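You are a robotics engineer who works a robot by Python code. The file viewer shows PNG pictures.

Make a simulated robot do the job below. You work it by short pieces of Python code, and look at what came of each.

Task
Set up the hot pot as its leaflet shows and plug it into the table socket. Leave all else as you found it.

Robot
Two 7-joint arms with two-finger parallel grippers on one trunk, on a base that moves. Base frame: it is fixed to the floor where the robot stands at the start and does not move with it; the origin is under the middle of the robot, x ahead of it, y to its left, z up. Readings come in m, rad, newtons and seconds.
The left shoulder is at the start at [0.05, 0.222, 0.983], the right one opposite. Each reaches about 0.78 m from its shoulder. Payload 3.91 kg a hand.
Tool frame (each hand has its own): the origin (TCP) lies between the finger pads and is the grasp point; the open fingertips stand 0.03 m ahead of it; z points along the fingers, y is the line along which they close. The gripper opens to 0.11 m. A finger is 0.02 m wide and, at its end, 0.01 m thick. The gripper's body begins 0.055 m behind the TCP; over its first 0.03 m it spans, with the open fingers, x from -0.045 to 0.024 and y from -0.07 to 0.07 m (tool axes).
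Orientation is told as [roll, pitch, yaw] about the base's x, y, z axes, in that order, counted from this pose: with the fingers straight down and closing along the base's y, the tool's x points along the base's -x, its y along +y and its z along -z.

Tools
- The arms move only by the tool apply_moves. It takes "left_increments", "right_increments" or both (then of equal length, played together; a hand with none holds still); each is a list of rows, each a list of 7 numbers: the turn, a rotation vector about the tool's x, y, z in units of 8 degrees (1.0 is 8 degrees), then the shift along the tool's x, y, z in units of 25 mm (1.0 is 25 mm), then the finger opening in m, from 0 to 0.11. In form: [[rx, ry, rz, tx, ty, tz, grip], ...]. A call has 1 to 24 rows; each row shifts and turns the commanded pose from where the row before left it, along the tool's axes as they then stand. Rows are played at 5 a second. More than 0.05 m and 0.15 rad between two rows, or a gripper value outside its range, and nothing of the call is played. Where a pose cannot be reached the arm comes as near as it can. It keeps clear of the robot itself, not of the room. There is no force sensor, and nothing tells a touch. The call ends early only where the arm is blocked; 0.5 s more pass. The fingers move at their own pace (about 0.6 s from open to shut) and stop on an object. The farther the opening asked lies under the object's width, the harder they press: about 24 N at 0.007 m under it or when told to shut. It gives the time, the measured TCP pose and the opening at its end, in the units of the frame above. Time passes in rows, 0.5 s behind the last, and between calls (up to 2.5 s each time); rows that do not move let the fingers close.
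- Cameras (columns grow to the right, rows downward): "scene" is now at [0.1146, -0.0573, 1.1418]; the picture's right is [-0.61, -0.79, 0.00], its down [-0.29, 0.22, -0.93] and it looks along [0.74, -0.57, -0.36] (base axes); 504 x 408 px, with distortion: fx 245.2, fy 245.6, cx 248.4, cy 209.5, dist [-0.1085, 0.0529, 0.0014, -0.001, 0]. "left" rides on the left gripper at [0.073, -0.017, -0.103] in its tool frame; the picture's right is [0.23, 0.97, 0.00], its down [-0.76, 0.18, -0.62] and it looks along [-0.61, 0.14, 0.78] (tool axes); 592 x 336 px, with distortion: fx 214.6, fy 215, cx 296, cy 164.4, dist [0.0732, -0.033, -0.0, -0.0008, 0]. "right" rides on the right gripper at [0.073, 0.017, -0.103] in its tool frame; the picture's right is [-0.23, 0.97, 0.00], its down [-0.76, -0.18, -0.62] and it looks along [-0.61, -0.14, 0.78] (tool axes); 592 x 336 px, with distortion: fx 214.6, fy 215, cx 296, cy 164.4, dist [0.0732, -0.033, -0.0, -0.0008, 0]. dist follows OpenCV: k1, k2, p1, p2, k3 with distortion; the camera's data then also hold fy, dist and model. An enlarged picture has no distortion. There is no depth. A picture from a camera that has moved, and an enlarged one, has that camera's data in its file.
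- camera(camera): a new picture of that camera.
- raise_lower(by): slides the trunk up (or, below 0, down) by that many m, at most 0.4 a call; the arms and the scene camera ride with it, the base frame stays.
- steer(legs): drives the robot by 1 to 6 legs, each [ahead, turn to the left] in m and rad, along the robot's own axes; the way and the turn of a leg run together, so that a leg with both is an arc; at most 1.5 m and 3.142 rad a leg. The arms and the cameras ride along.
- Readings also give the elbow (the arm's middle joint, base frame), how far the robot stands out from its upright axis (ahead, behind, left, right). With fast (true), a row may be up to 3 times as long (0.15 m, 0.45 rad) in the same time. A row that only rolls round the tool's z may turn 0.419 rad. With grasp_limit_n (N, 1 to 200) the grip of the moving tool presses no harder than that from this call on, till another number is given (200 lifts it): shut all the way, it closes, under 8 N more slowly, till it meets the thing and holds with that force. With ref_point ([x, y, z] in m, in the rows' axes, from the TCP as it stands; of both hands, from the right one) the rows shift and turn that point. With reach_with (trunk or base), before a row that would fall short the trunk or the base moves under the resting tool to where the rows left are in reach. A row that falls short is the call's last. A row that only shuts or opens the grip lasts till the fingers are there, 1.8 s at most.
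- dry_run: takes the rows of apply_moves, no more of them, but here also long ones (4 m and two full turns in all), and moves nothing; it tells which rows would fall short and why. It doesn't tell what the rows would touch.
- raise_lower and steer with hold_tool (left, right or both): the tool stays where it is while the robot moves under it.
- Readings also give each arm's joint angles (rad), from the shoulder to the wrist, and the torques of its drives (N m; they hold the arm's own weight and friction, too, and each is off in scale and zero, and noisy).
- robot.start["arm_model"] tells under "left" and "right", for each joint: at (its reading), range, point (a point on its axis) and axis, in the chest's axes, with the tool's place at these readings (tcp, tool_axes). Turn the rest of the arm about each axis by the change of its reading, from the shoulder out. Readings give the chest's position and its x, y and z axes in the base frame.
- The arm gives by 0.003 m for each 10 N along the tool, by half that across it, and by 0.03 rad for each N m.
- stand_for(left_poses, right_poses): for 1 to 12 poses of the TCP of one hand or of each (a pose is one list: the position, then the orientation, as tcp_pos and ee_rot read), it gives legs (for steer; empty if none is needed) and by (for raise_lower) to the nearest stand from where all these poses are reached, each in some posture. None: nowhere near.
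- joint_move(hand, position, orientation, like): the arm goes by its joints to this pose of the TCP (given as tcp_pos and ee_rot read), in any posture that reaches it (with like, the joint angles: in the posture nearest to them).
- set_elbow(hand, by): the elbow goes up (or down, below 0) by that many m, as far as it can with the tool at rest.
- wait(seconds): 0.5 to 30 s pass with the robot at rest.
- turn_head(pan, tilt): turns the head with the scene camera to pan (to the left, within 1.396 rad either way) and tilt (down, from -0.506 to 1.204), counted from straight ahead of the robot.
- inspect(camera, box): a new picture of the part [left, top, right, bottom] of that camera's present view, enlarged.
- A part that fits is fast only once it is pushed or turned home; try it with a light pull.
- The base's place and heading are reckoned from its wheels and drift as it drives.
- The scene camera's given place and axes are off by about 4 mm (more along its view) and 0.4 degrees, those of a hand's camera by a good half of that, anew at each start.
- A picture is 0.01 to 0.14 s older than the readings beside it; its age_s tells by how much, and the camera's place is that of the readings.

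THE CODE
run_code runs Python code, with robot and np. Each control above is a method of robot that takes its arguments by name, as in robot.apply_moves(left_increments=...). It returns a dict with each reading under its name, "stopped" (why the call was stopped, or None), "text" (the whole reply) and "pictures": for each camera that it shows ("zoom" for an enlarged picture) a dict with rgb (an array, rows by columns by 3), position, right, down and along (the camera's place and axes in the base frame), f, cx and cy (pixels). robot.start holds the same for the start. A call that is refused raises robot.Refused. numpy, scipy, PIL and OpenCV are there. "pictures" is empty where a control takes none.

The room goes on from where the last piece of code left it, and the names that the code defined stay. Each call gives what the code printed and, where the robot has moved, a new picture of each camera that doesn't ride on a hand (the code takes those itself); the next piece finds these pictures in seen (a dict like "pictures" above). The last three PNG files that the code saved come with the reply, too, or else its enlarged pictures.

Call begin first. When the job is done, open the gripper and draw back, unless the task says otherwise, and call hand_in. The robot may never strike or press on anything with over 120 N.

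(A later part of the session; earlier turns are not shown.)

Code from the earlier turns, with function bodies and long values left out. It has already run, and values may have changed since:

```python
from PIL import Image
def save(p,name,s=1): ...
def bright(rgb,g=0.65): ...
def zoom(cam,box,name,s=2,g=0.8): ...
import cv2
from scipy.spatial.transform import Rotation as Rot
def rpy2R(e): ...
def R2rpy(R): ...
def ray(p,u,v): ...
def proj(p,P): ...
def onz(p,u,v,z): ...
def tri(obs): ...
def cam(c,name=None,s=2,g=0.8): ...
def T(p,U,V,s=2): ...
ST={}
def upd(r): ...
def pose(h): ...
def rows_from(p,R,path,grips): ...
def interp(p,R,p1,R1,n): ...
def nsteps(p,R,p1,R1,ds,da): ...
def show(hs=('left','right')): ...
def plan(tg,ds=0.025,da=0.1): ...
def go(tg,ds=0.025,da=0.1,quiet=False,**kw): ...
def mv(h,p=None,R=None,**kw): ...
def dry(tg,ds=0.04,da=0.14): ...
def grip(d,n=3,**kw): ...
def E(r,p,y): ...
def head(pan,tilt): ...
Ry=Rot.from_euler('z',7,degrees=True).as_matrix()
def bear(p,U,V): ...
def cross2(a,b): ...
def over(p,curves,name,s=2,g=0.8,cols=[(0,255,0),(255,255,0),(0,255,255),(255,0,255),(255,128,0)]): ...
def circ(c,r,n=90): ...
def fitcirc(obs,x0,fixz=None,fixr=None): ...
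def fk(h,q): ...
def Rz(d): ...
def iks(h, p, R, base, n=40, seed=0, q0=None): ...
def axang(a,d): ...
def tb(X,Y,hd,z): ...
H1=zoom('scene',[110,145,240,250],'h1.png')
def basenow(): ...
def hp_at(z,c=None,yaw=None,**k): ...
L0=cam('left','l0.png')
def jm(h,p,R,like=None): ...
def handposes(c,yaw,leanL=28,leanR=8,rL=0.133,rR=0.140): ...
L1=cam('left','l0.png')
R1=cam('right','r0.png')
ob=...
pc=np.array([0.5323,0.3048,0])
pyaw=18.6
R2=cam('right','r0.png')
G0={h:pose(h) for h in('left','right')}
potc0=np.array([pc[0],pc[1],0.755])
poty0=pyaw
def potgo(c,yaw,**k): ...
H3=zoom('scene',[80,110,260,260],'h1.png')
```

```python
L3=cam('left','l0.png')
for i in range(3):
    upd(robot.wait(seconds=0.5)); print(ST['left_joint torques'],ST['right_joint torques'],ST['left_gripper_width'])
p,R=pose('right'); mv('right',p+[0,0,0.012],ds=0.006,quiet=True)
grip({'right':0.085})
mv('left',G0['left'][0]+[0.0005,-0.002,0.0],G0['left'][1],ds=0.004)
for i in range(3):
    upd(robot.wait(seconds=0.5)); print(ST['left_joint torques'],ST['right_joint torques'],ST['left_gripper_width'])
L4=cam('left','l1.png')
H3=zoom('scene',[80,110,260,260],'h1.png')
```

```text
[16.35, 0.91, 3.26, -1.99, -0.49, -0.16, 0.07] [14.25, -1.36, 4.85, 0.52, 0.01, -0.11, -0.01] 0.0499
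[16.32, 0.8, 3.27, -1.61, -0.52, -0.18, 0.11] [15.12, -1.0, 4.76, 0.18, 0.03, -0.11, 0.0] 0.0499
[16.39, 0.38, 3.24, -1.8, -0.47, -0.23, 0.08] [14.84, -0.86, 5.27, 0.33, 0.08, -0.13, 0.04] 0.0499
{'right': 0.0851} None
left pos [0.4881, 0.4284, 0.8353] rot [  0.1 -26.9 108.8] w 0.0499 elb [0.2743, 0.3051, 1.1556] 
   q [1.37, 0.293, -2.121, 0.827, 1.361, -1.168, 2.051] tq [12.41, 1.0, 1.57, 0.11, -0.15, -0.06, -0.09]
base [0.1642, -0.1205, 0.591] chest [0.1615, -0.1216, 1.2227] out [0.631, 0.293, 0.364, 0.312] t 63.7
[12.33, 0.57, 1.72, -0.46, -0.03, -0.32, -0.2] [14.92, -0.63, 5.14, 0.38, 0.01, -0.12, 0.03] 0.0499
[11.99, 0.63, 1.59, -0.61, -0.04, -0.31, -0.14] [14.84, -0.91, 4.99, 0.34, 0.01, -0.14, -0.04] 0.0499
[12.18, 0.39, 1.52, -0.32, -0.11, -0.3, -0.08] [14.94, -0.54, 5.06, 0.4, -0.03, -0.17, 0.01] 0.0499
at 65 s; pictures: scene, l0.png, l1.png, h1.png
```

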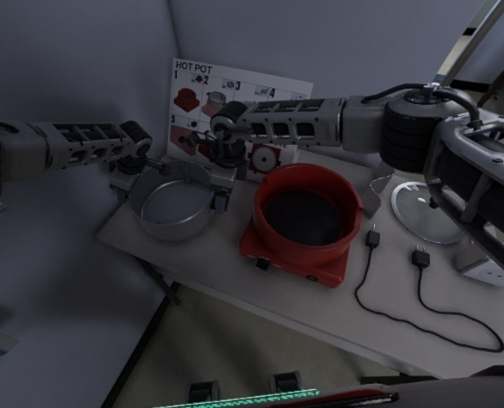

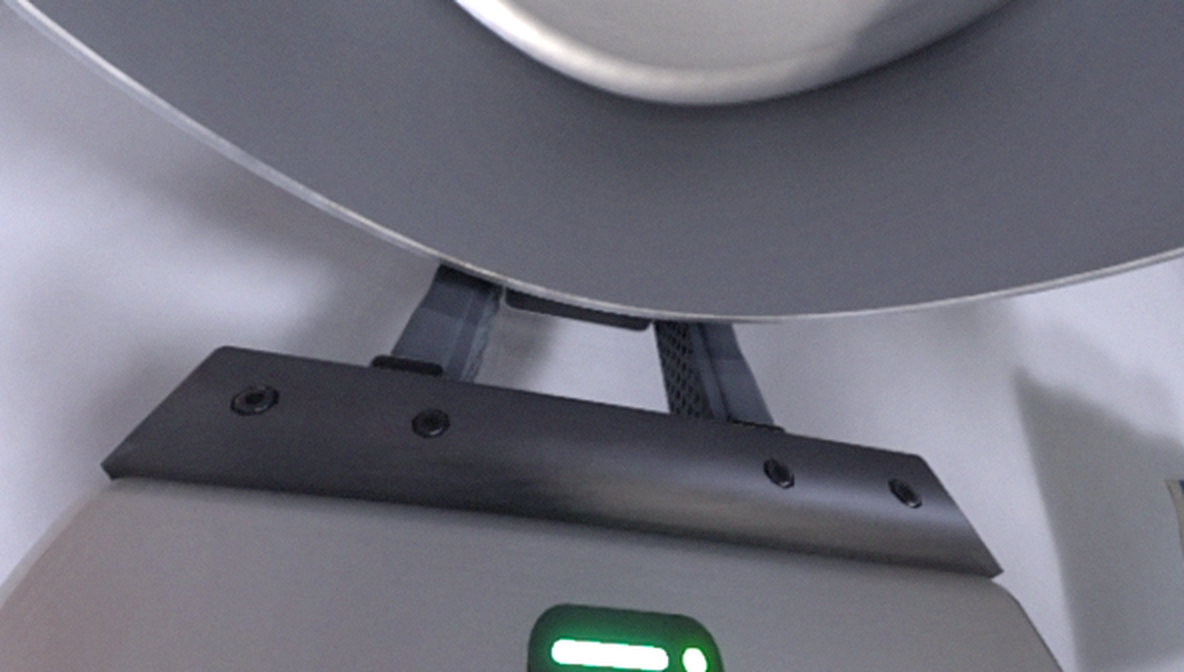

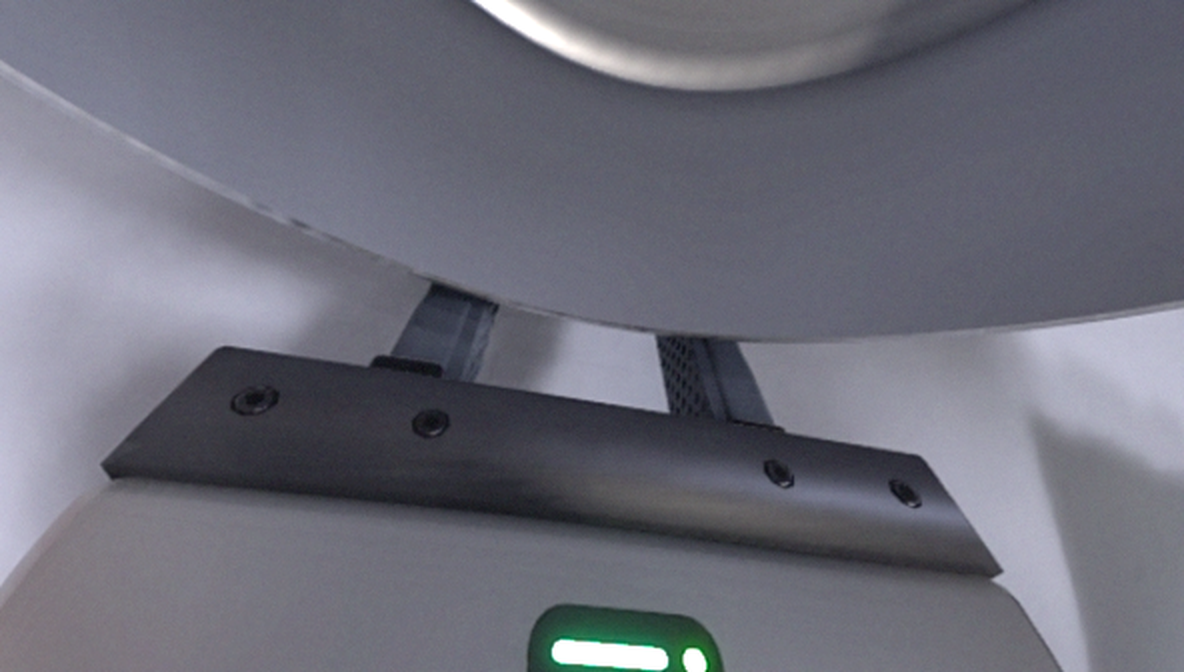

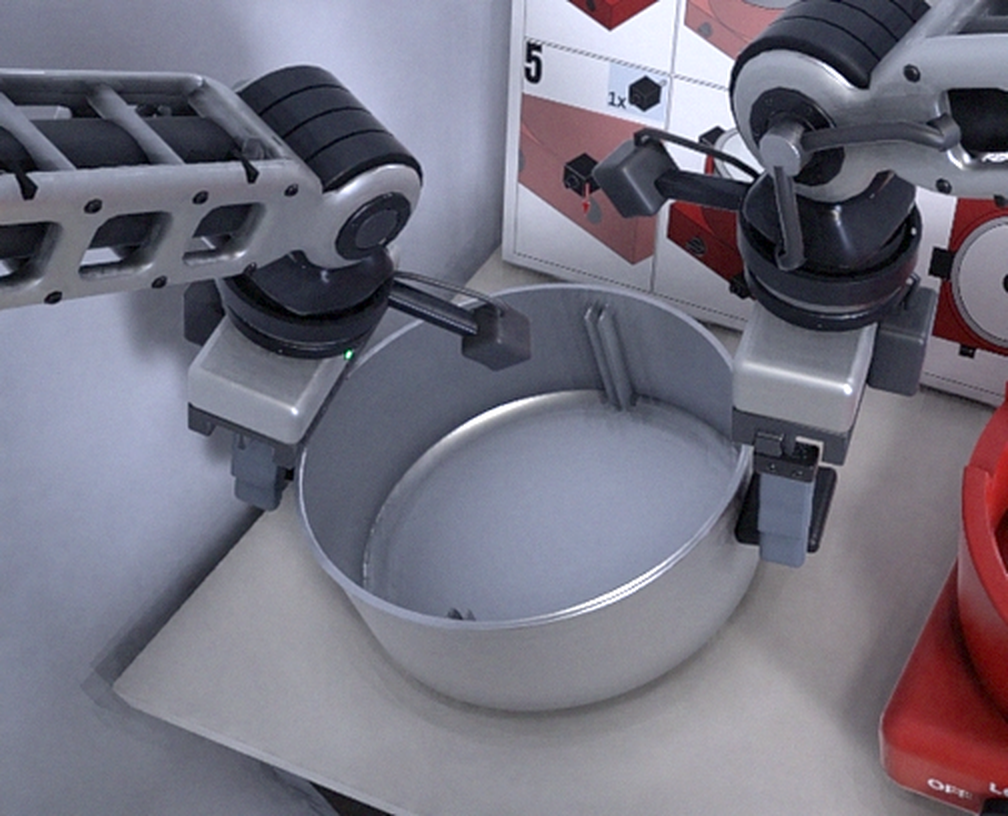

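```python
grip({'left':0.075})
R4=cam('right','r0.png')
over(R4,[[[0.6029,0.1734,0.8281],[0.5576,0.1574,0.8272]]],'r0.png')
```

```text
{'left': 0.075} None
at 66 s; pictures: scene, r0.png
```

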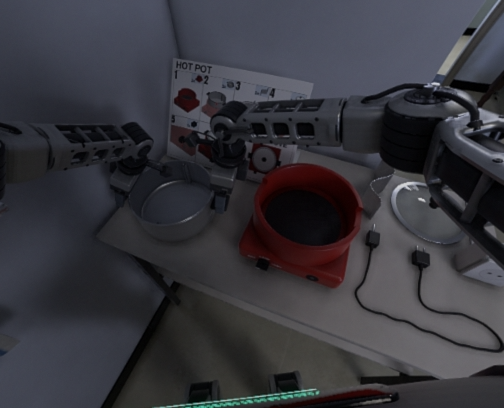

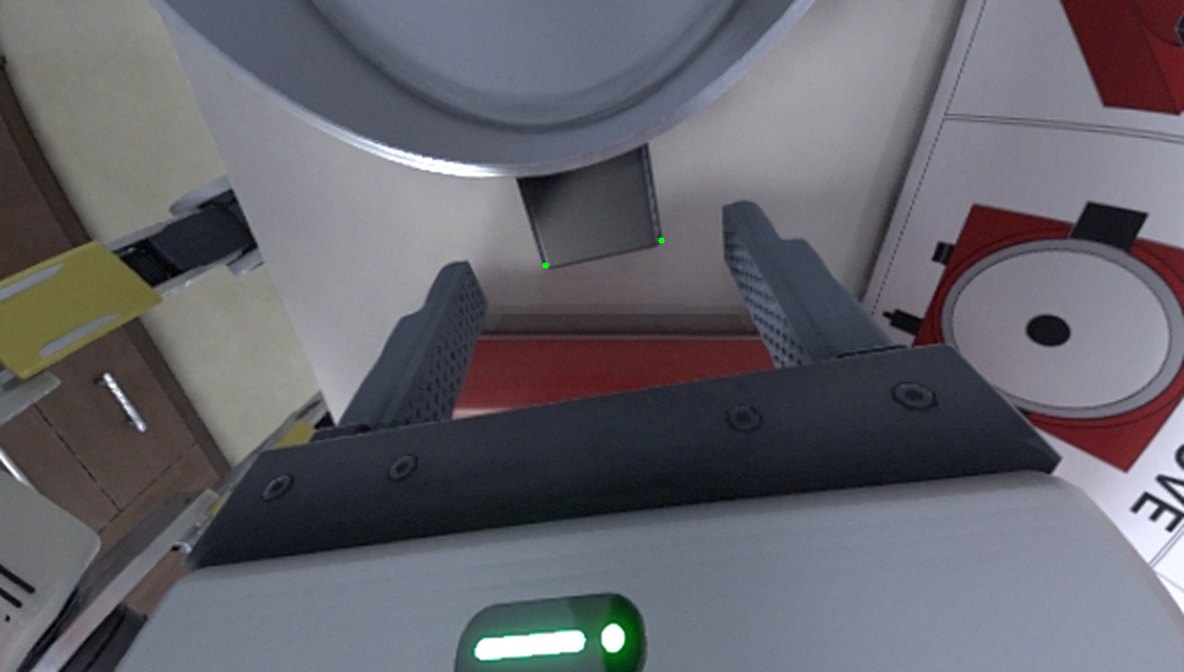

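```python
pc=np.array([0.5331,0.3030,0]); pyaw=18.6
hp=hp_at(0.830,rL=0.135,rR=0.138)
hp['right']=(hp['right'][0]+[0,0,-0.008],hp['right'][1])
go(hp,ds=0.008,quiet=True); go(hp,ds=0.008)
grip({'left':0.056,'right':0.056},n=2)
grip({'left':0.0,'right':0.0},n=6)
R5=cam('right')
G0={h:pose(h) for h in('left','right')}; potc0=np.array([pc[0],pc[1],0.755]); poty0=pyaw
potgo(potc0+[0.0,0,0.010],pyaw,ds=0.003)
R6=cam('right')
Image.fromarray(bright(np.vstack([R5['rgb'][60:230,180:420],R6['rgb'][60:230,180:420]]),0.7)).resize((720,1020),Image.LANCZOS).save('r0.png')
H3=zoom('scene',[80,110,260,260],'h1.png')
```

```text
left pos [0.4915, 0.4299, 0.8307] rot [ -0.2 -27.9 108.7] w 0.075 elb [0.2753, 0.2996, 1.1492] 
   q [1.351, 0.269, -2.122, 0.782, 1.349, -1.161, 2.042] tq [14.37, 0.1, 2.23, -1.82, -0.41, -0.14, 0.06]
right pos [0.577, 0.1722, 0.8219] rot [  0.2   8.1 -71.7] w 0.0851 elb [0.5549, -0.117, 1.123] 
   q [1.239, 0.049, -1.806, 0.927, -1.646, 1.045, -0.375] tq [14.44, -1.23, 4.04, 0.85, -0.1, -0.22, 0.05]
base [0.1642, -0.1206, 0.591] chest [0.1613, -0.1216, 1.2226] out [0.635, 0.293, 0.357, 0.293] t 68.5
{'left': 0.0558, 'right': 0.0564} None
{'left': 0.0499, 'right': 0.0499} None
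left pos [0.4902, 0.4304, 0.8382] rot [ -0.1 -27.7 108.6] w 0.0499 elb [0.2753, 0.3064, 1.1536] 
   q [1.37, 0.283, -2.115, 0.813, 1.347, -1.176, 2.044] tq [15.79, 0.48, 2.61, -1.38, -0.59, -0.28, -0.09]
right pos [0.5767, 0.1721, 0.8293] rot [  0.    7.9 -72. ] w 0.0499 elb [0.5592, -0.1185, 1.128] 
   q [1.258, 0.061, -1.803, 0.96, -1.644, 1.061, -0.358] tq [16.74, -0.86, 5.2, 0.86, 0.07, -0.28, -0.18]
base [0.1642, -0.1205, 0.591] chest [0.1615, -0.1213, 1.2226] out [0.635, 0.293, 0.361, 0.293] t 72.0
at 72 s; pictures: scene, r0.png, h1.png
```

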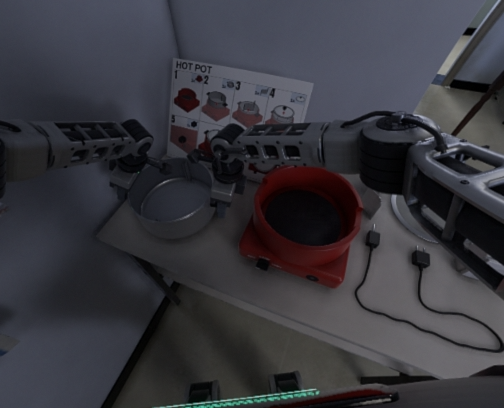

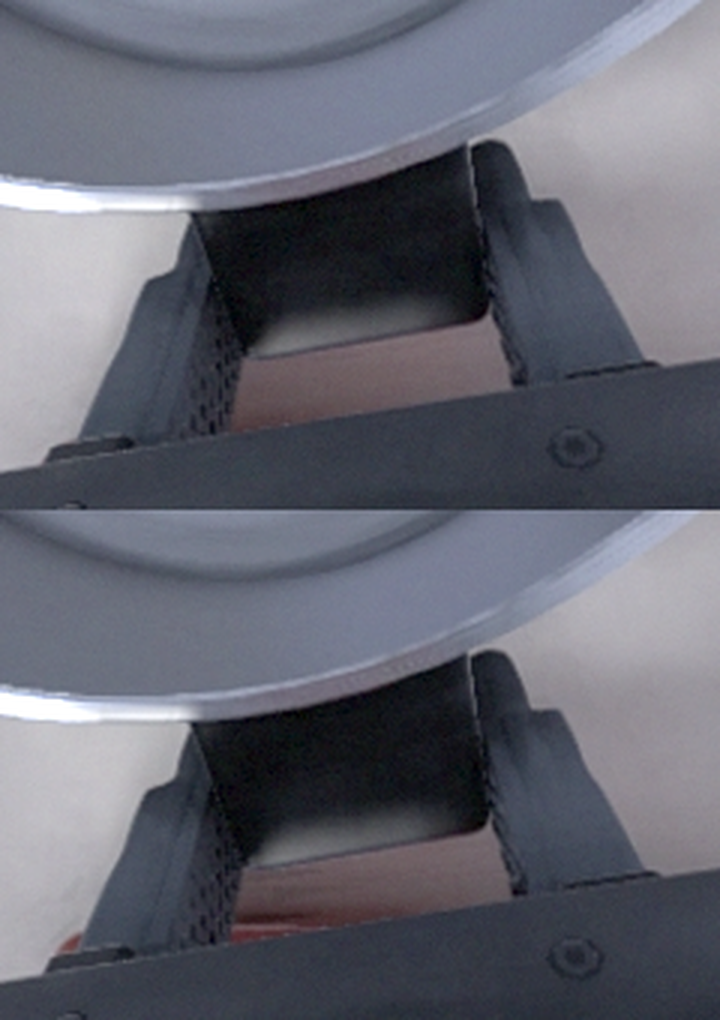

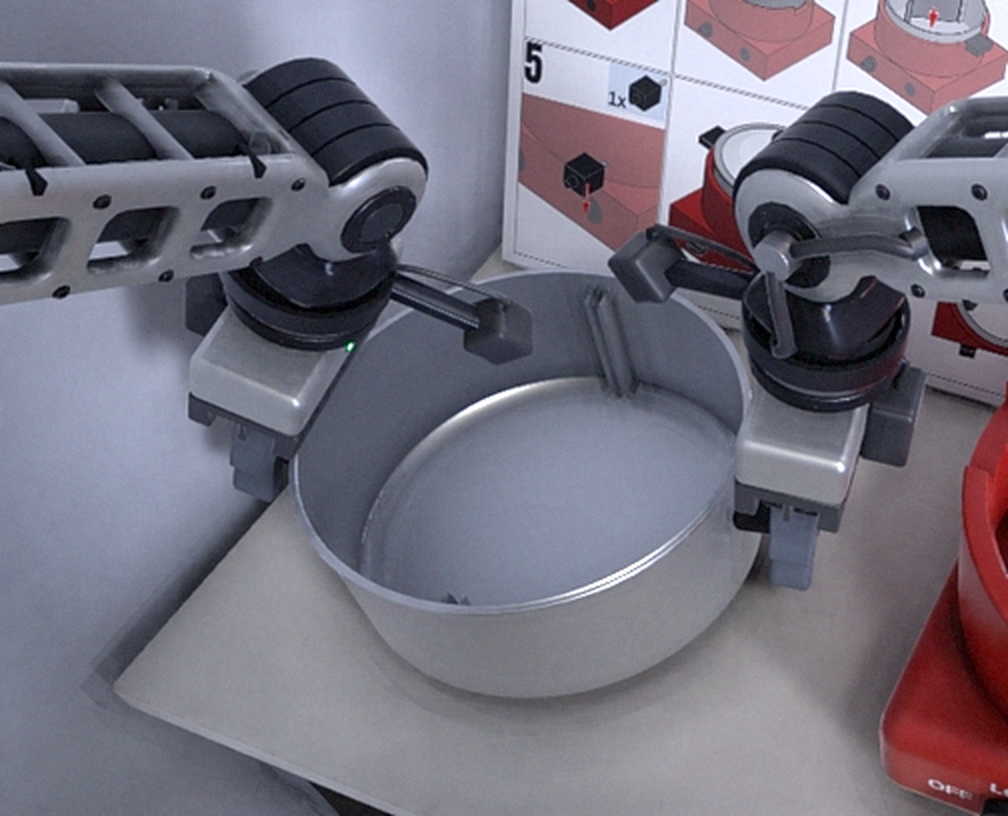

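```python
def slipcheck(ref,name='r0.png'):
    p=cam('right'); Image.fromarray(bright(np.vstack([ref['rgb'][60:230,180:420],p['rgb'][60:230,180:420]]),0.7)).resize((720,1020),Image.LANCZOS).save(name)
    a=cv2.cvtColor(ref['rgb'][40:150,200:380],cv2.COLOR_RGB2GRAY).astype(np.float32); b=cv2.cvtColor(p['rgb'][40:150,200:380],cv2.COLOR_RGB2GRAY).astype(np.float32)
    s=cv2.phaseCorrelate(a,b); print('shift',np.round(s[0],2),ST['left_gripper_width'],ST['right_gripper_width']); return np.hypot(*s[0])
potgo(potc0+[0.002,-0.01,0.025],pyaw,ds=0.004,quiet=True)
upd(robot.wait(seconds=3))
s=slipcheck(R5)
if s<2 and ST['right_gripper_width']>0.045:
    potgo(potc0+[0.005,-0.02,0.09],pyaw,ds=0.008,quiet=True)
    s=slipcheck(R5)
    if s<2: potgo(potc0+[0.01,-0.025,0.185],pyaw,ds=0.01); slipcheck(R5)
print(Ry.T@ST['left_elbow'])
```

```text
shift [0.02 0.08] 0.0499 0.0499
shift [-0.   -0.04] 0.0499 0.0499
left pos [0.5001, 0.404, 1.015] rot [  0.1 -28.2 108.7] w 0.0499 elb [0.2554, 0.3243, 1.2666] 
   q [1.77, 0.393, -2.086, 1.189, 1.473, -1.473, 2.089] tq [16.45, -2.88, 6.12, -0.43, 0.17, 0.23, 0.1]
right pos [0.5878, 0.1469, 1.0064] rot [  0.    8.1 -71.6] w 0.0499 elb [0.6058, -0.1664, 1.2262] 
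   q [1.595, 0.276, -1.698, 1.351, -1.489, 1.319, -0.232] tq [15.89, -2.57, 7.9, 0.87, 0.41, -1.27, -0.26]
base [0.1642, -0.1206, 0.591] chest [0.1611, -0.1216, 1.2218] out [0.629, 0.293, 0.394, 0.349] t 81.1
shift [-0.15  0.12] 0.0499 0.0499
[0.293  0.2908 1.2666]
at 81 s; pictures: scene, r0.png
```

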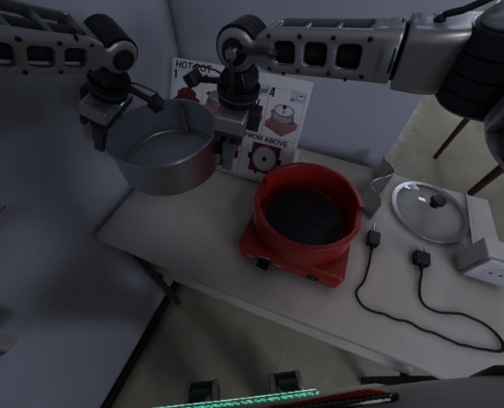

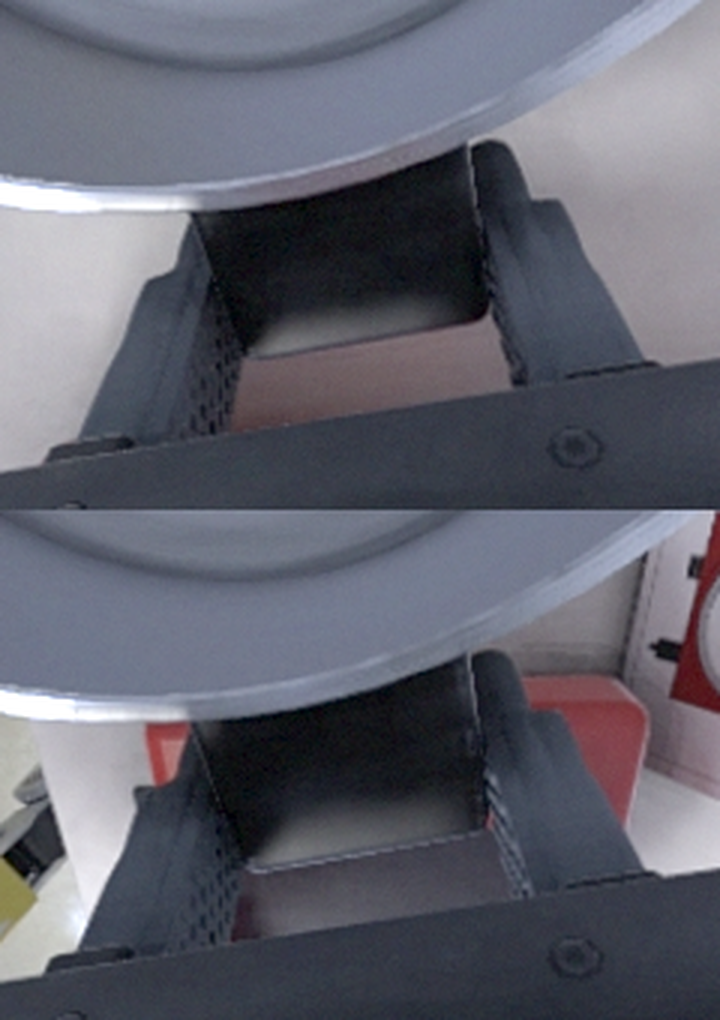

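```python
def potnow():
    cs=[];ys=[]
    for h in G0:
        p,R=pose(h); Rd=R@G0[h][1].T; ys.append(Rot.from_matrix(Rd).as_euler('xyz',degrees=True))
    d0=G0['left'][0]-G0['right'][0]; d=pose('left')[0]-pose('right')[0]
    dy=np.degrees(np.arctan2(d[1],d[0])-np.arctan2(d0[1],d0[0]))
    m0=(G0['left'][0]+G0['right'][0])/2; m=(pose('left')[0]+pose('right')[0])/2
    return m+Rz(dy)@(potc0-m0),poty0+dy,np.linalg.norm(d)-np.linalg.norm(d0),d[2]-d0[2],np.round(ys,1)
def potrel(c,yaw,**k):
    c0,y0=potnow()[:2]; Rd=Rz(yaw-y0)
    r=go({h:(np.array(c)+Rd@(pose(h)[0]-c0),Rd@pose(h)[1]) for h in G0},**k); print(potnow()); return r
print(potnow())
potrel([0.535,0.21,0.94],18.6,ds=0.01)
r=upd(robot.steer(legs=[[0,float(np.radians(-15))]])); print(r['stopped']); show(); print(potnow())
slipcheck(R5)
head(-0.1,0.9)
```

```text
(array([0.5428, 0.2777, 0.9395]), np.float64(19.006856817769908), np.float64(-0.0004139132914954269), np.float64(-0.000300000000000078), array([[0.3, 0.3, 0. ],
       [0. , 0.1, 0.2]]))
left pos [0.4955, 0.3388, 1.0167] rot [ -0.1 -28.5 108.4] w 0.0499 elb [0.2608, 0.3209, 1.279] 
   q [1.803, 0.363, -2.073, 1.395, 1.484, -1.529, 2.299] tq [15.59, -2.57, 6.69, -0.79, 0.18, 0.4, 0.1]
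right pos [0.5805, 0.0799, 1.0062] rot [  0.1   8.5 -71.9] w 0.0499 elb [0.6219, -0.2308, 1.2333] 
   q [1.607, 0.504, -1.716, 1.67, -1.532, 1.293, -0.134] tq [14.53, -2.16, 7.79, 0.54, 0.34, -0.91, -0.15]
base [0.1642, -0.1206, 0.591] chest [0.1613, -0.1214, 1.2228] out [0.586, 0.293, 0.385, 0.411] t 82.9
(array([0.5369, 0.2116, 0.9402]), np.float64(18.347344653036764), np.float64(0.0005021887091756216), np.float64(0.0015999999999999348), array([[ 0.6,  0.3, -0.4],
       [ 0.4,  0.2, -0.2]]))
None
left pos [0.599, 0.2387, 1.0147] rot [ -0.1 -28.6  93.7] w 0.0499 elb [0.3683, 0.2838, 1.28] 
   q [1.801, 0.365, -2.072, 1.396, 1.484, -1.527, 2.299] tq [14.88, -2.46, 6.66, -0.12, 0.29, 0.44, 0.14]
right pos [0.6185, -0.034, 1.0061] rot [  0.1   8.4 -86.6] w 0.0499 elb [0.5795, -0.3413, 1.2306] 
   q [1.609, 0.503, -1.716, 1.67, -1.534, 1.297, -0.131] tq [14.07, -3.1, 7.73, 0.03, 0.13, -1.1, -0.06]
base [0.1616, -0.1202, 0.338] chest [0.1614, -0.1214, 1.2228] out [0.586, 0.293, 0.385, 0.411] t 84.7
(array([0.6082, 0.1048, 0.9392]), np.float64(4.26180731604963), np.float64(0.0013352443633810607), np.float64(-0.000300000000000078), array([[  0.7,   0.2, -15.1],
       [  0.3,   0.1, -14.9]]))
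shift [ 0.09 -0.07] 0.0499 0.0499
at 86 s; pictures: scene, r0.png
```

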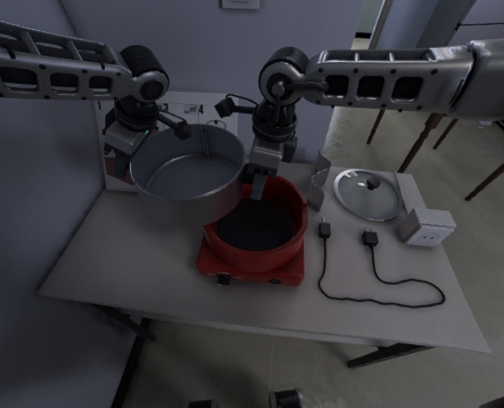

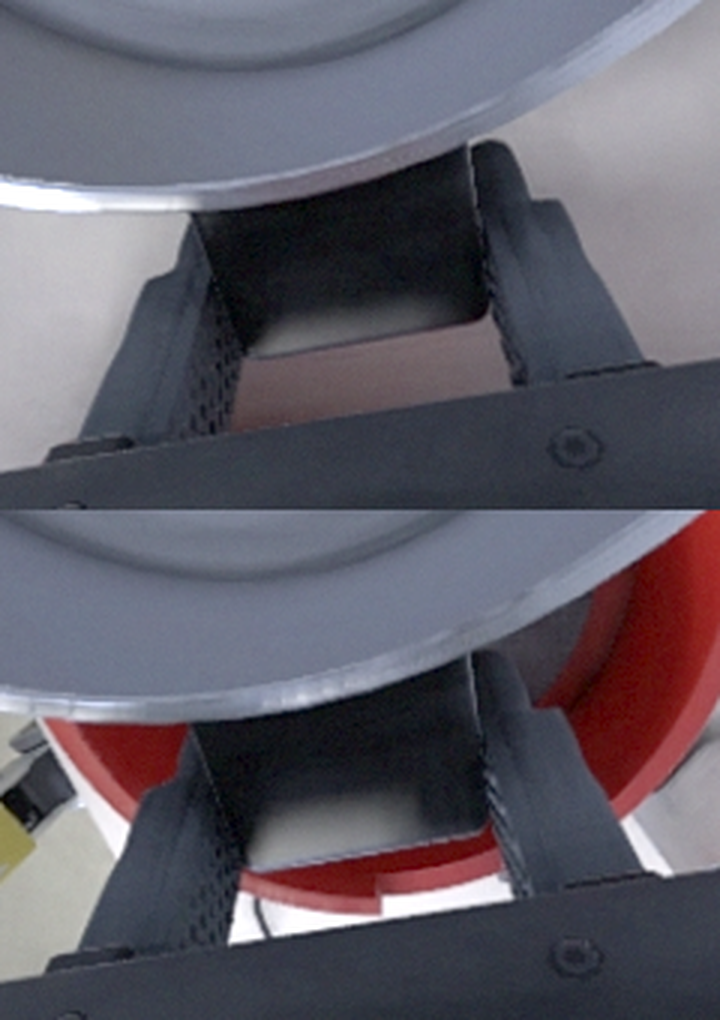

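```python
R7=cam('right','r0.png')
H4=zoom('scene',[120,110,320,300],'h1.png')
```

```text
at 86 s; pictures: r0.png, h1.png
```

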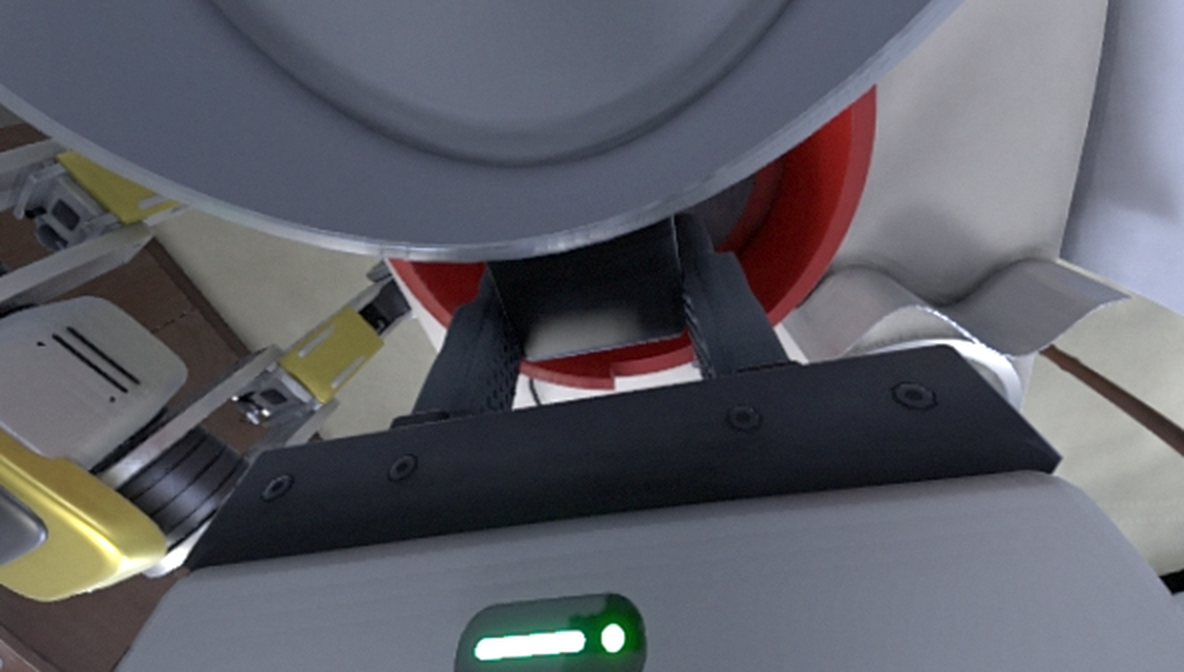

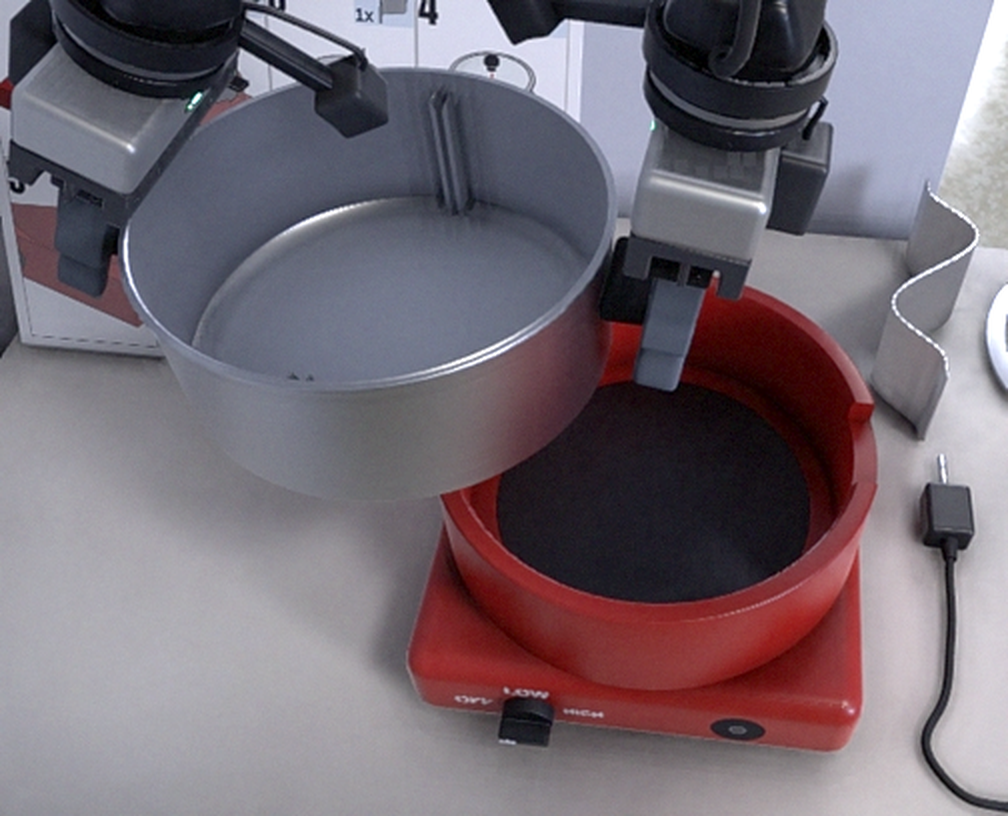

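```python
c0,y0=potnow()[:2]; print(c0,y0)
ob=[T(H4,*q) for q in [(121,255),(150,325),(220,372),(330,392),(450,374),(560,318),(617,220),(590,135),(520,88),(420,68),(280,88)]]
for dz in (0.089,0.093): print('pot',fitcirc(ob,[0.6,0.1,1.03,0.11],fixz=c0[2]+dz))
ob=[T(H4,*q) for q in [(462,495),(490,545),(560,587),(660,603),(760,585),(830,530),(830,365),(790,320),(745,297)]]
for z in (0.896,0.9): print('collar in',fitcirc(ob,[0.62,-0.02,0.9,0.11],fixz=z))
for z in (0.896,0.9): print('notch',[onz(*T(H4,*q),z) for q in [(874,405),(851,403),(878,486),(853,483)]], onz(*T(R7,612,388),z))
ob=[T(R7,*q) for q in [(876,90),(872,160),(835,255),(785,318),(612,389),(560,385),(522,373),(440,322),(390,262)]]
for z in (0.896,0.9): print('collar out',fitcirc(ob,[0.62,-0.02,0.9,0.11],fixz=z))
ob=[T(R7,*q) for q in [(2,102),(100,172),(200,214),(330,251),(450,262),(580,247),(720,192),(850,104),(960,4)]]
for dz in (0.089,0.093): print('pot by R',fitcirc(ob,[0.6,0.1,1.03,0.11],fixz=c0[2]+dz))
```

```text
[0.6082 0.1047 0.939 ] 4.263302623288739
pot (array([0.611 , 0.1137, 1.03  , 0.114 ]), np.float64(0.0014391224613620607))
pot (array([0.6066, 0.1111, 1.0484, 0.1125]), np.float64(0.0014204217219373622))
collar in (array([ 0.6192, -0.0199,  0.9001,  0.1139]), np.float64(0.0020557031872315834))
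collar in (array([ 0.6161, -0.0205,  0.9   ,  0.1128]), np.float64(0.0020369925519298643))
notch [array([ 0.6605, -0.1379,  0.896 ]), array([ 0.659 , -0.1252,  0.896 ]), array([ 0.6051, -0.145 ,  0.896 ]), array([ 0.6039, -0.132 ,  0.896 ])] [ 0.6077 -0.1463  0.896 ]
notch [array([ 0.657 , -0.1375,  0.9   ]), array([ 0.6554, -0.1249,  0.9   ]), array([ 0.602 , -0.1445,  0.9   ]), array([ 0.6009, -0.1316,  0.9   ])] [ 0.6081 -0.1432  0.9   ]
collar out (array([ 0.6229, -0.0242,  0.9003,  0.1243]), np.float64(0.0005723911924790381))
collar out (array([ 0.6231, -0.0233,  0.934 ,  0.1221]), np.float64(0.0005621070803712575))
pot by R (array([0.6085, 0.1133, 1.03  , 0.1182]), np.float64(0.0010094471058744586))
pot by R (array([0.6095, 0.1094, 1.0665, 0.113 ]), np.float64(0.0009647612037464448))
at 86 s; pictures: none, as the robot has not moved
```

```python
potrel([0.6205,-0.0263,0.937],7.0,ds=0.01,quiet=True)
potrel([0.6205,-0.0263,0.912],7.0,ds=0.006)
R8=cam('right','r0.png'); L8=cam('left','l0.png')
H5=zoom('scene',[165,120,345,300],'h1.png')
```

```text
(array([ 0.6207, -0.0247,  0.9395]), np.float64(6.245064447126262), np.float64(-0.0015855727545882048), np.float64(0.0036999999999999256), array([[  0.6,   0.2, -12.5],
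       [  0.3,   0.1, -12.2]]))
left pos [0.6042, 0.105, 0.9876] rot [ -0.1 -28.5  97.3] w 0.0499 elb [0.4144, 0.1977, 1.2499] 
   q [1.698, 0.051, -2.0, 1.286, 1.541, -1.62, 2.566] tq [14.48, -1.59, 6.22, -0.15, 0.14, 0.51, 0.07]
right pos [0.6374, -0.1646, 0.9766] rot [  0.1   8.3 -82.8] w 0.0499 elb [0.5452, -0.4564, 1.2204] 
   q [1.564, 0.908, -1.759, 1.857, -1.574, 1.251, -0.414] tq [12.5, -3.24, 7.29, 1.19, 0.45, -1.1, -0.13]
base [0.1616, -0.1202, 0.338] chest [0.162, -0.1221, 1.2233] out [0.546, 0.293, 0.293, 0.511] t 90.6
(array([ 0.6202, -0.0274,  0.9109]), np.float64(7.192077793422728), np.float64(-0.0003371347570595429), np.float64(0.0020999999999999908), array([[  0.5,   0.2, -11.5],
       [  0.2,   0.1, -11.1]]))
at 91 s; pictures: scene, r0.png, l0.png, h1.png
```

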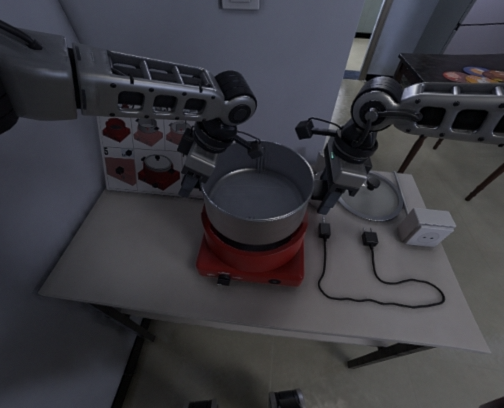

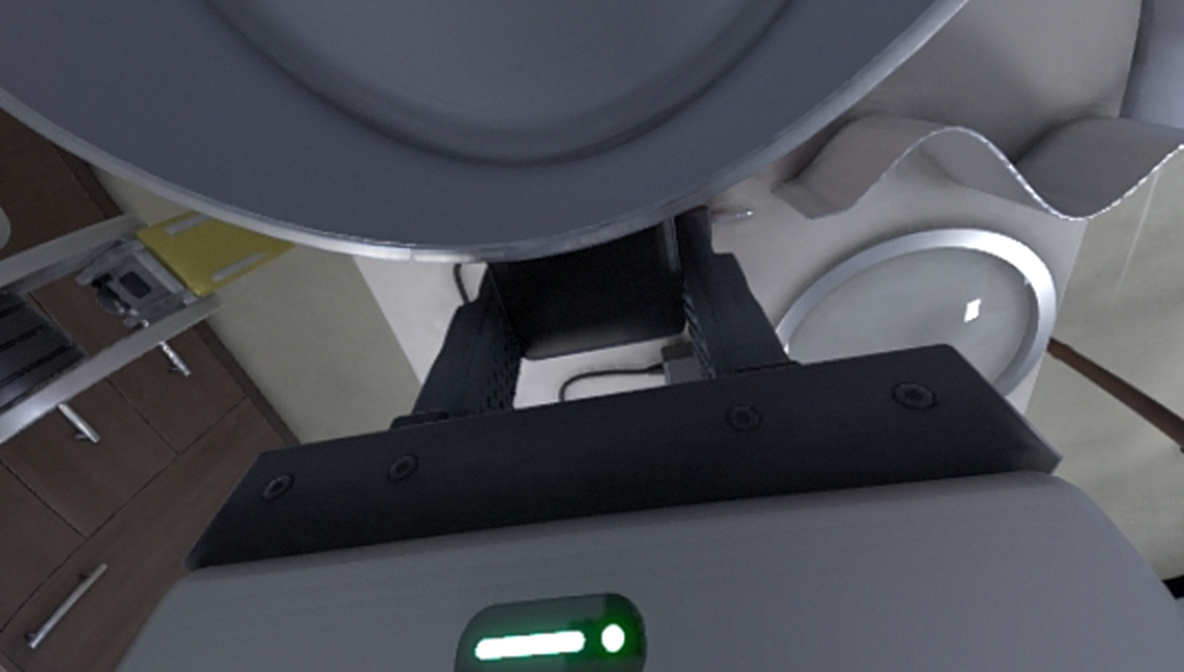

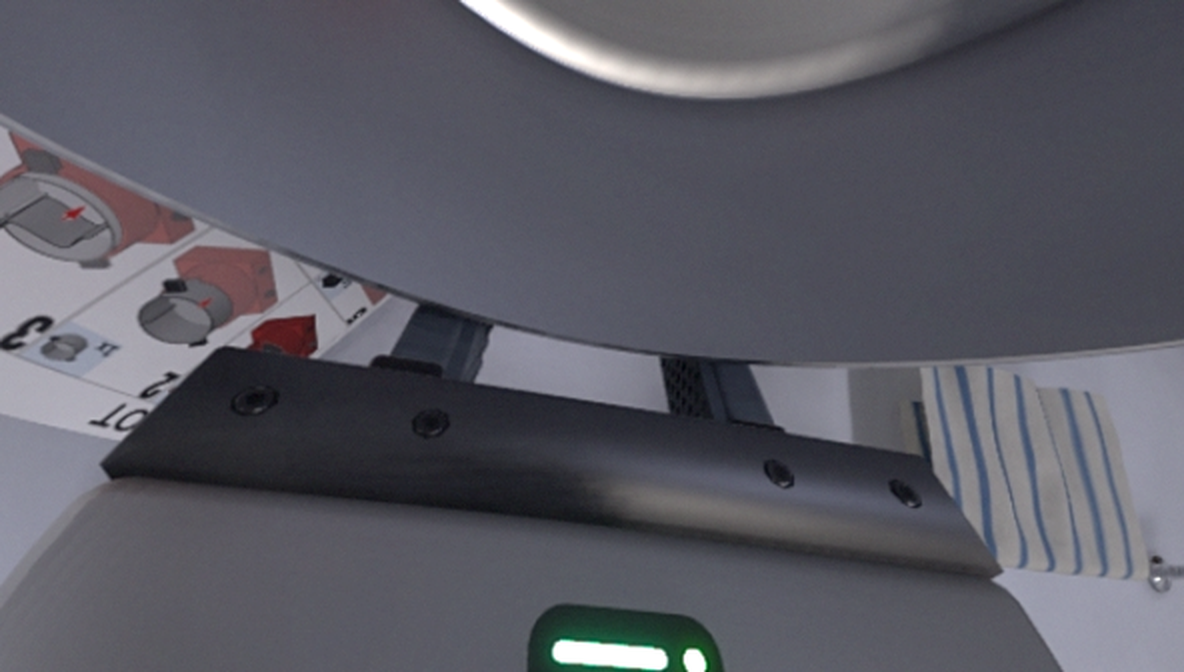

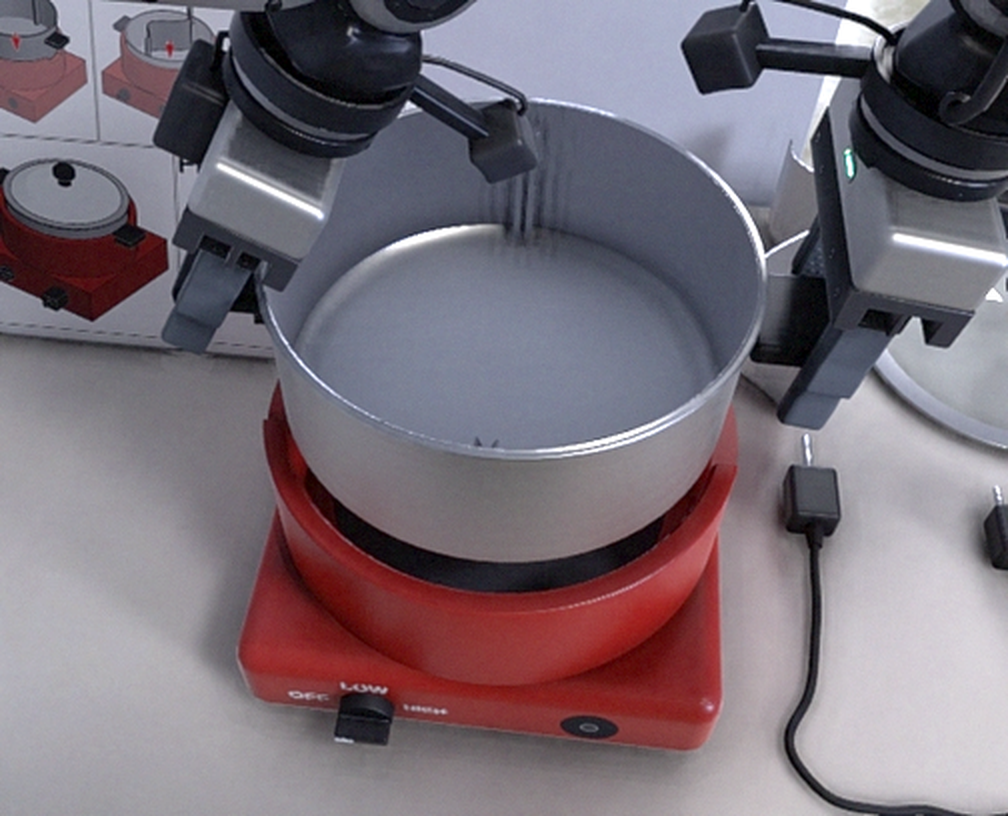

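```python
c0,y0=potnow()[:2]
ob=[T(H5,*q) for q in [(266,315),(300,370),(400,434),(520,460),(620,447),(710,395),(767,280),(740,200),(660,130),(560,101),(410,112)]]
for dz in (0.093,0.096): print('pot',fitcirc(ob,[0.6,0.1,1.03,0.11],fixz=c0[2]+dz))
ob=[T(H5,*q) for q in [(284,440),(310,510),(400,572),(510,593),(600,578),(680,525),(712,470)]]
print('collar',fitcirc(ob,[0.6,0.1,1.03,0.11],fixz=0.9))
def tq(n=3):
    a=[]
    for i in range(n):
        upd(robot.wait(seconds=0.5)); a.append(ST['left_joint torques']+ST['right_joint torques'])
    return np.mean(a,0)
def jac(h):
    q=np.array(ST[h+'_joint angles']); p0,Ra,_=fk(h,q); J=np.zeros((6,7)); Rb=np.array(ST['chest axes']).T
    for i in range(7):
        d=np.zeros(7); d[i]=1e-4; p,Rr_,_=fk(h,q+d)
        J[:3,i]=Rb@(p-p0)/1e-4; J[3:,i]=Rb@Rot.from_matrix(Rr_@Ra.T).as_rotvec()/1e-4
    return J
def force(h,dt):
    # force that the tool exerts (base axes), from a change of torques
    J=jac(h)[:3]; w=1/np.array([.3,.3,.25,.25,.06,.06,.06]); return np.linalg.lstsq((J*w).T,np.array(dt)*w,rcond=None)[0]
t0=tq()
potrel([0.6205,-0.0268,0.89],7.0,ds=0.004,quiet=True)
t1=tq(); print(force('left',(t1-t0)[:7]),force('right',(t1-t0)[7:]))
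slipcheck(R5)
H6=zoom('scene',[165,120,345,300],'h1.png')
```

```text
pot (array([ 0.6181, -0.0247,  1.03  ,  0.1119]), np.float64(0.001769374266832463))
pot (array([ 0.615 , -0.0253,  1.4612,  0.1108]), np.float64(0.0017533669333758134))
collar (array([ 0.6164, -0.0212,  1.0299,  0.1127]), np.float64(0.00147325404186667))
(array([ 0.6204, -0.0261,  0.8899]), np.float64(7.1949589071581475), np.float64(0.0004385212223216306), np.float64(0.0037000000000000366), array([[  0.7,   0.4, -11.8],
       [  0.3,   0.1, -11.6]]))
[0.0587 1.8412 0.2465] [-0.152  -2.3409 -0.1529]
shift [-0.19 -0.  ] 0.0499 0.0499
at 95 s; pictures: scene, r0.png, h1.png
```

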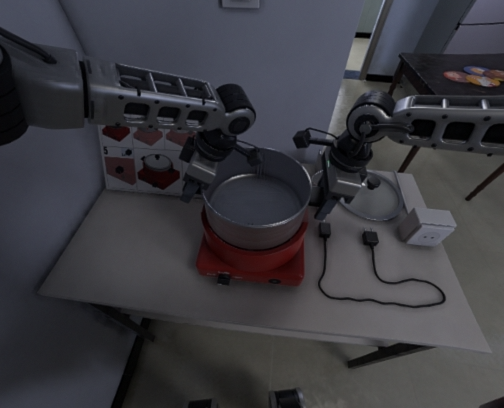

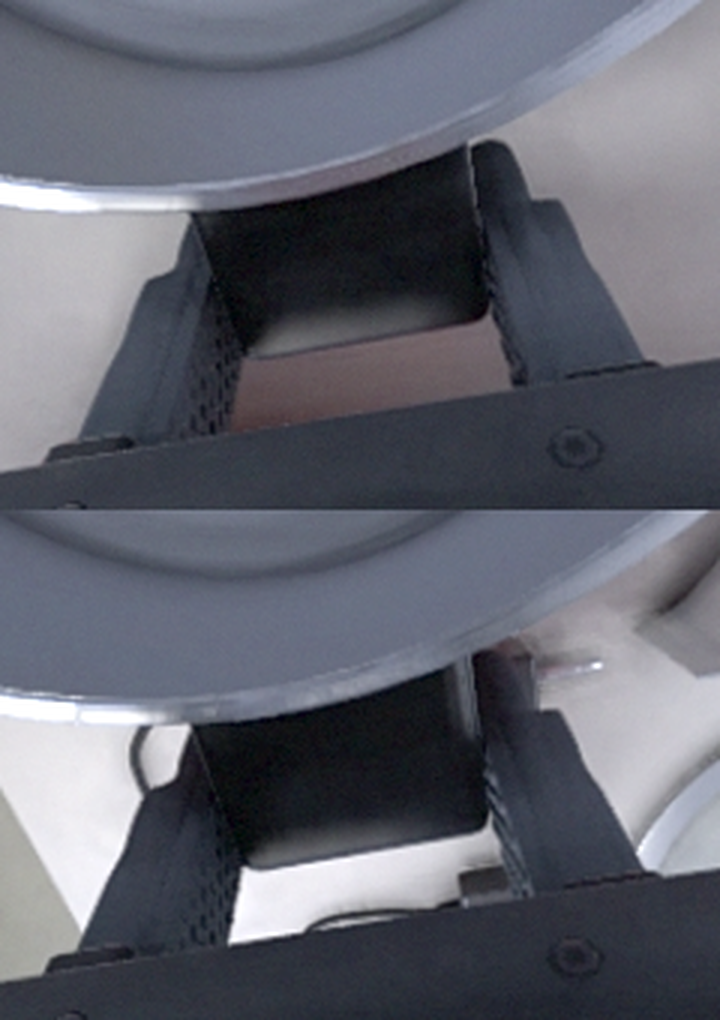

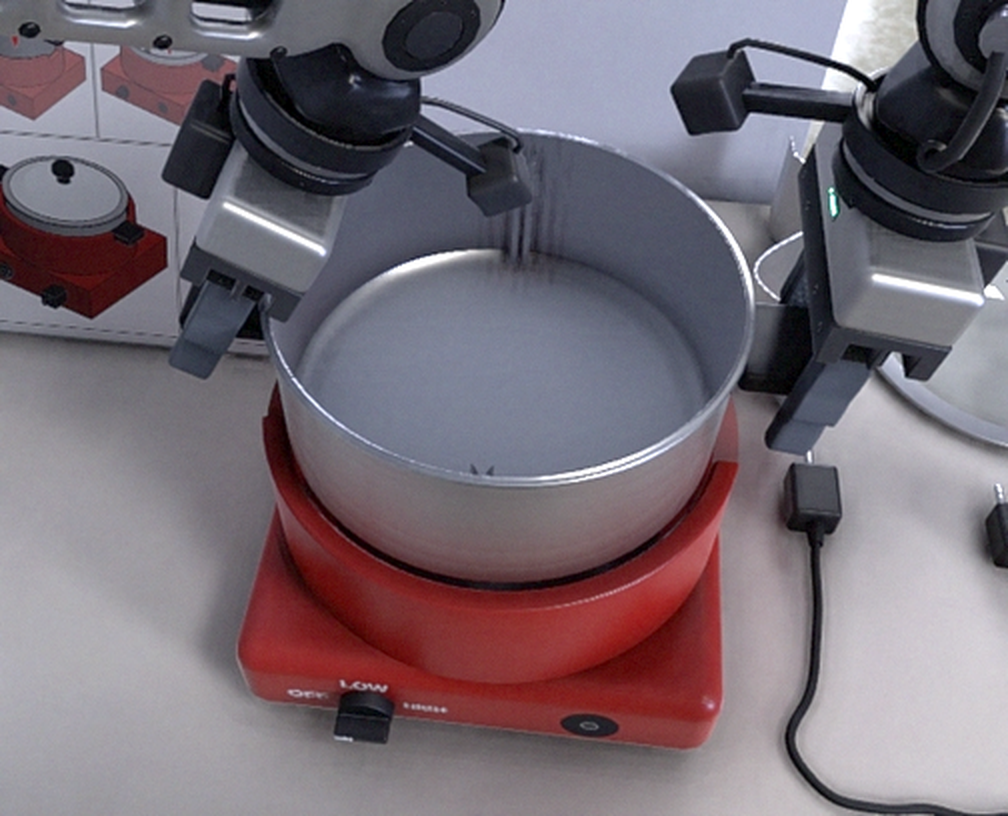

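```python
potrel([0.6205,-0.0255,0.845],7.0,ds=0.004,quiet=True)
t2=tq(); print(force('left',(t2-t1)[:7]),force('right',(t2-t1)[7:]))
slipcheck(R5)
H6=zoom('scene',[185,160,275,240],'h1.png')
H7=zoom('scene',[265,165,345,240],'h2.png')
```

```text
(array([ 0.6222, -0.0258,  0.8448]), np.float64(6.710092857518392), np.float64(-0.000574843333592312), np.float64(0.0029000000000000137), array([[  0.5,   0.2, -12.1],
       [  0.1,   0.2, -11.8]]))
[ 0.4346 -1.0244  0.0576] [-0.966   1.0655  0.7483]
shift [-0.16  0.1 ] 0.0499 0.0499
at 99 s; pictures: scene, r0.png, h1.png, h2.png
```

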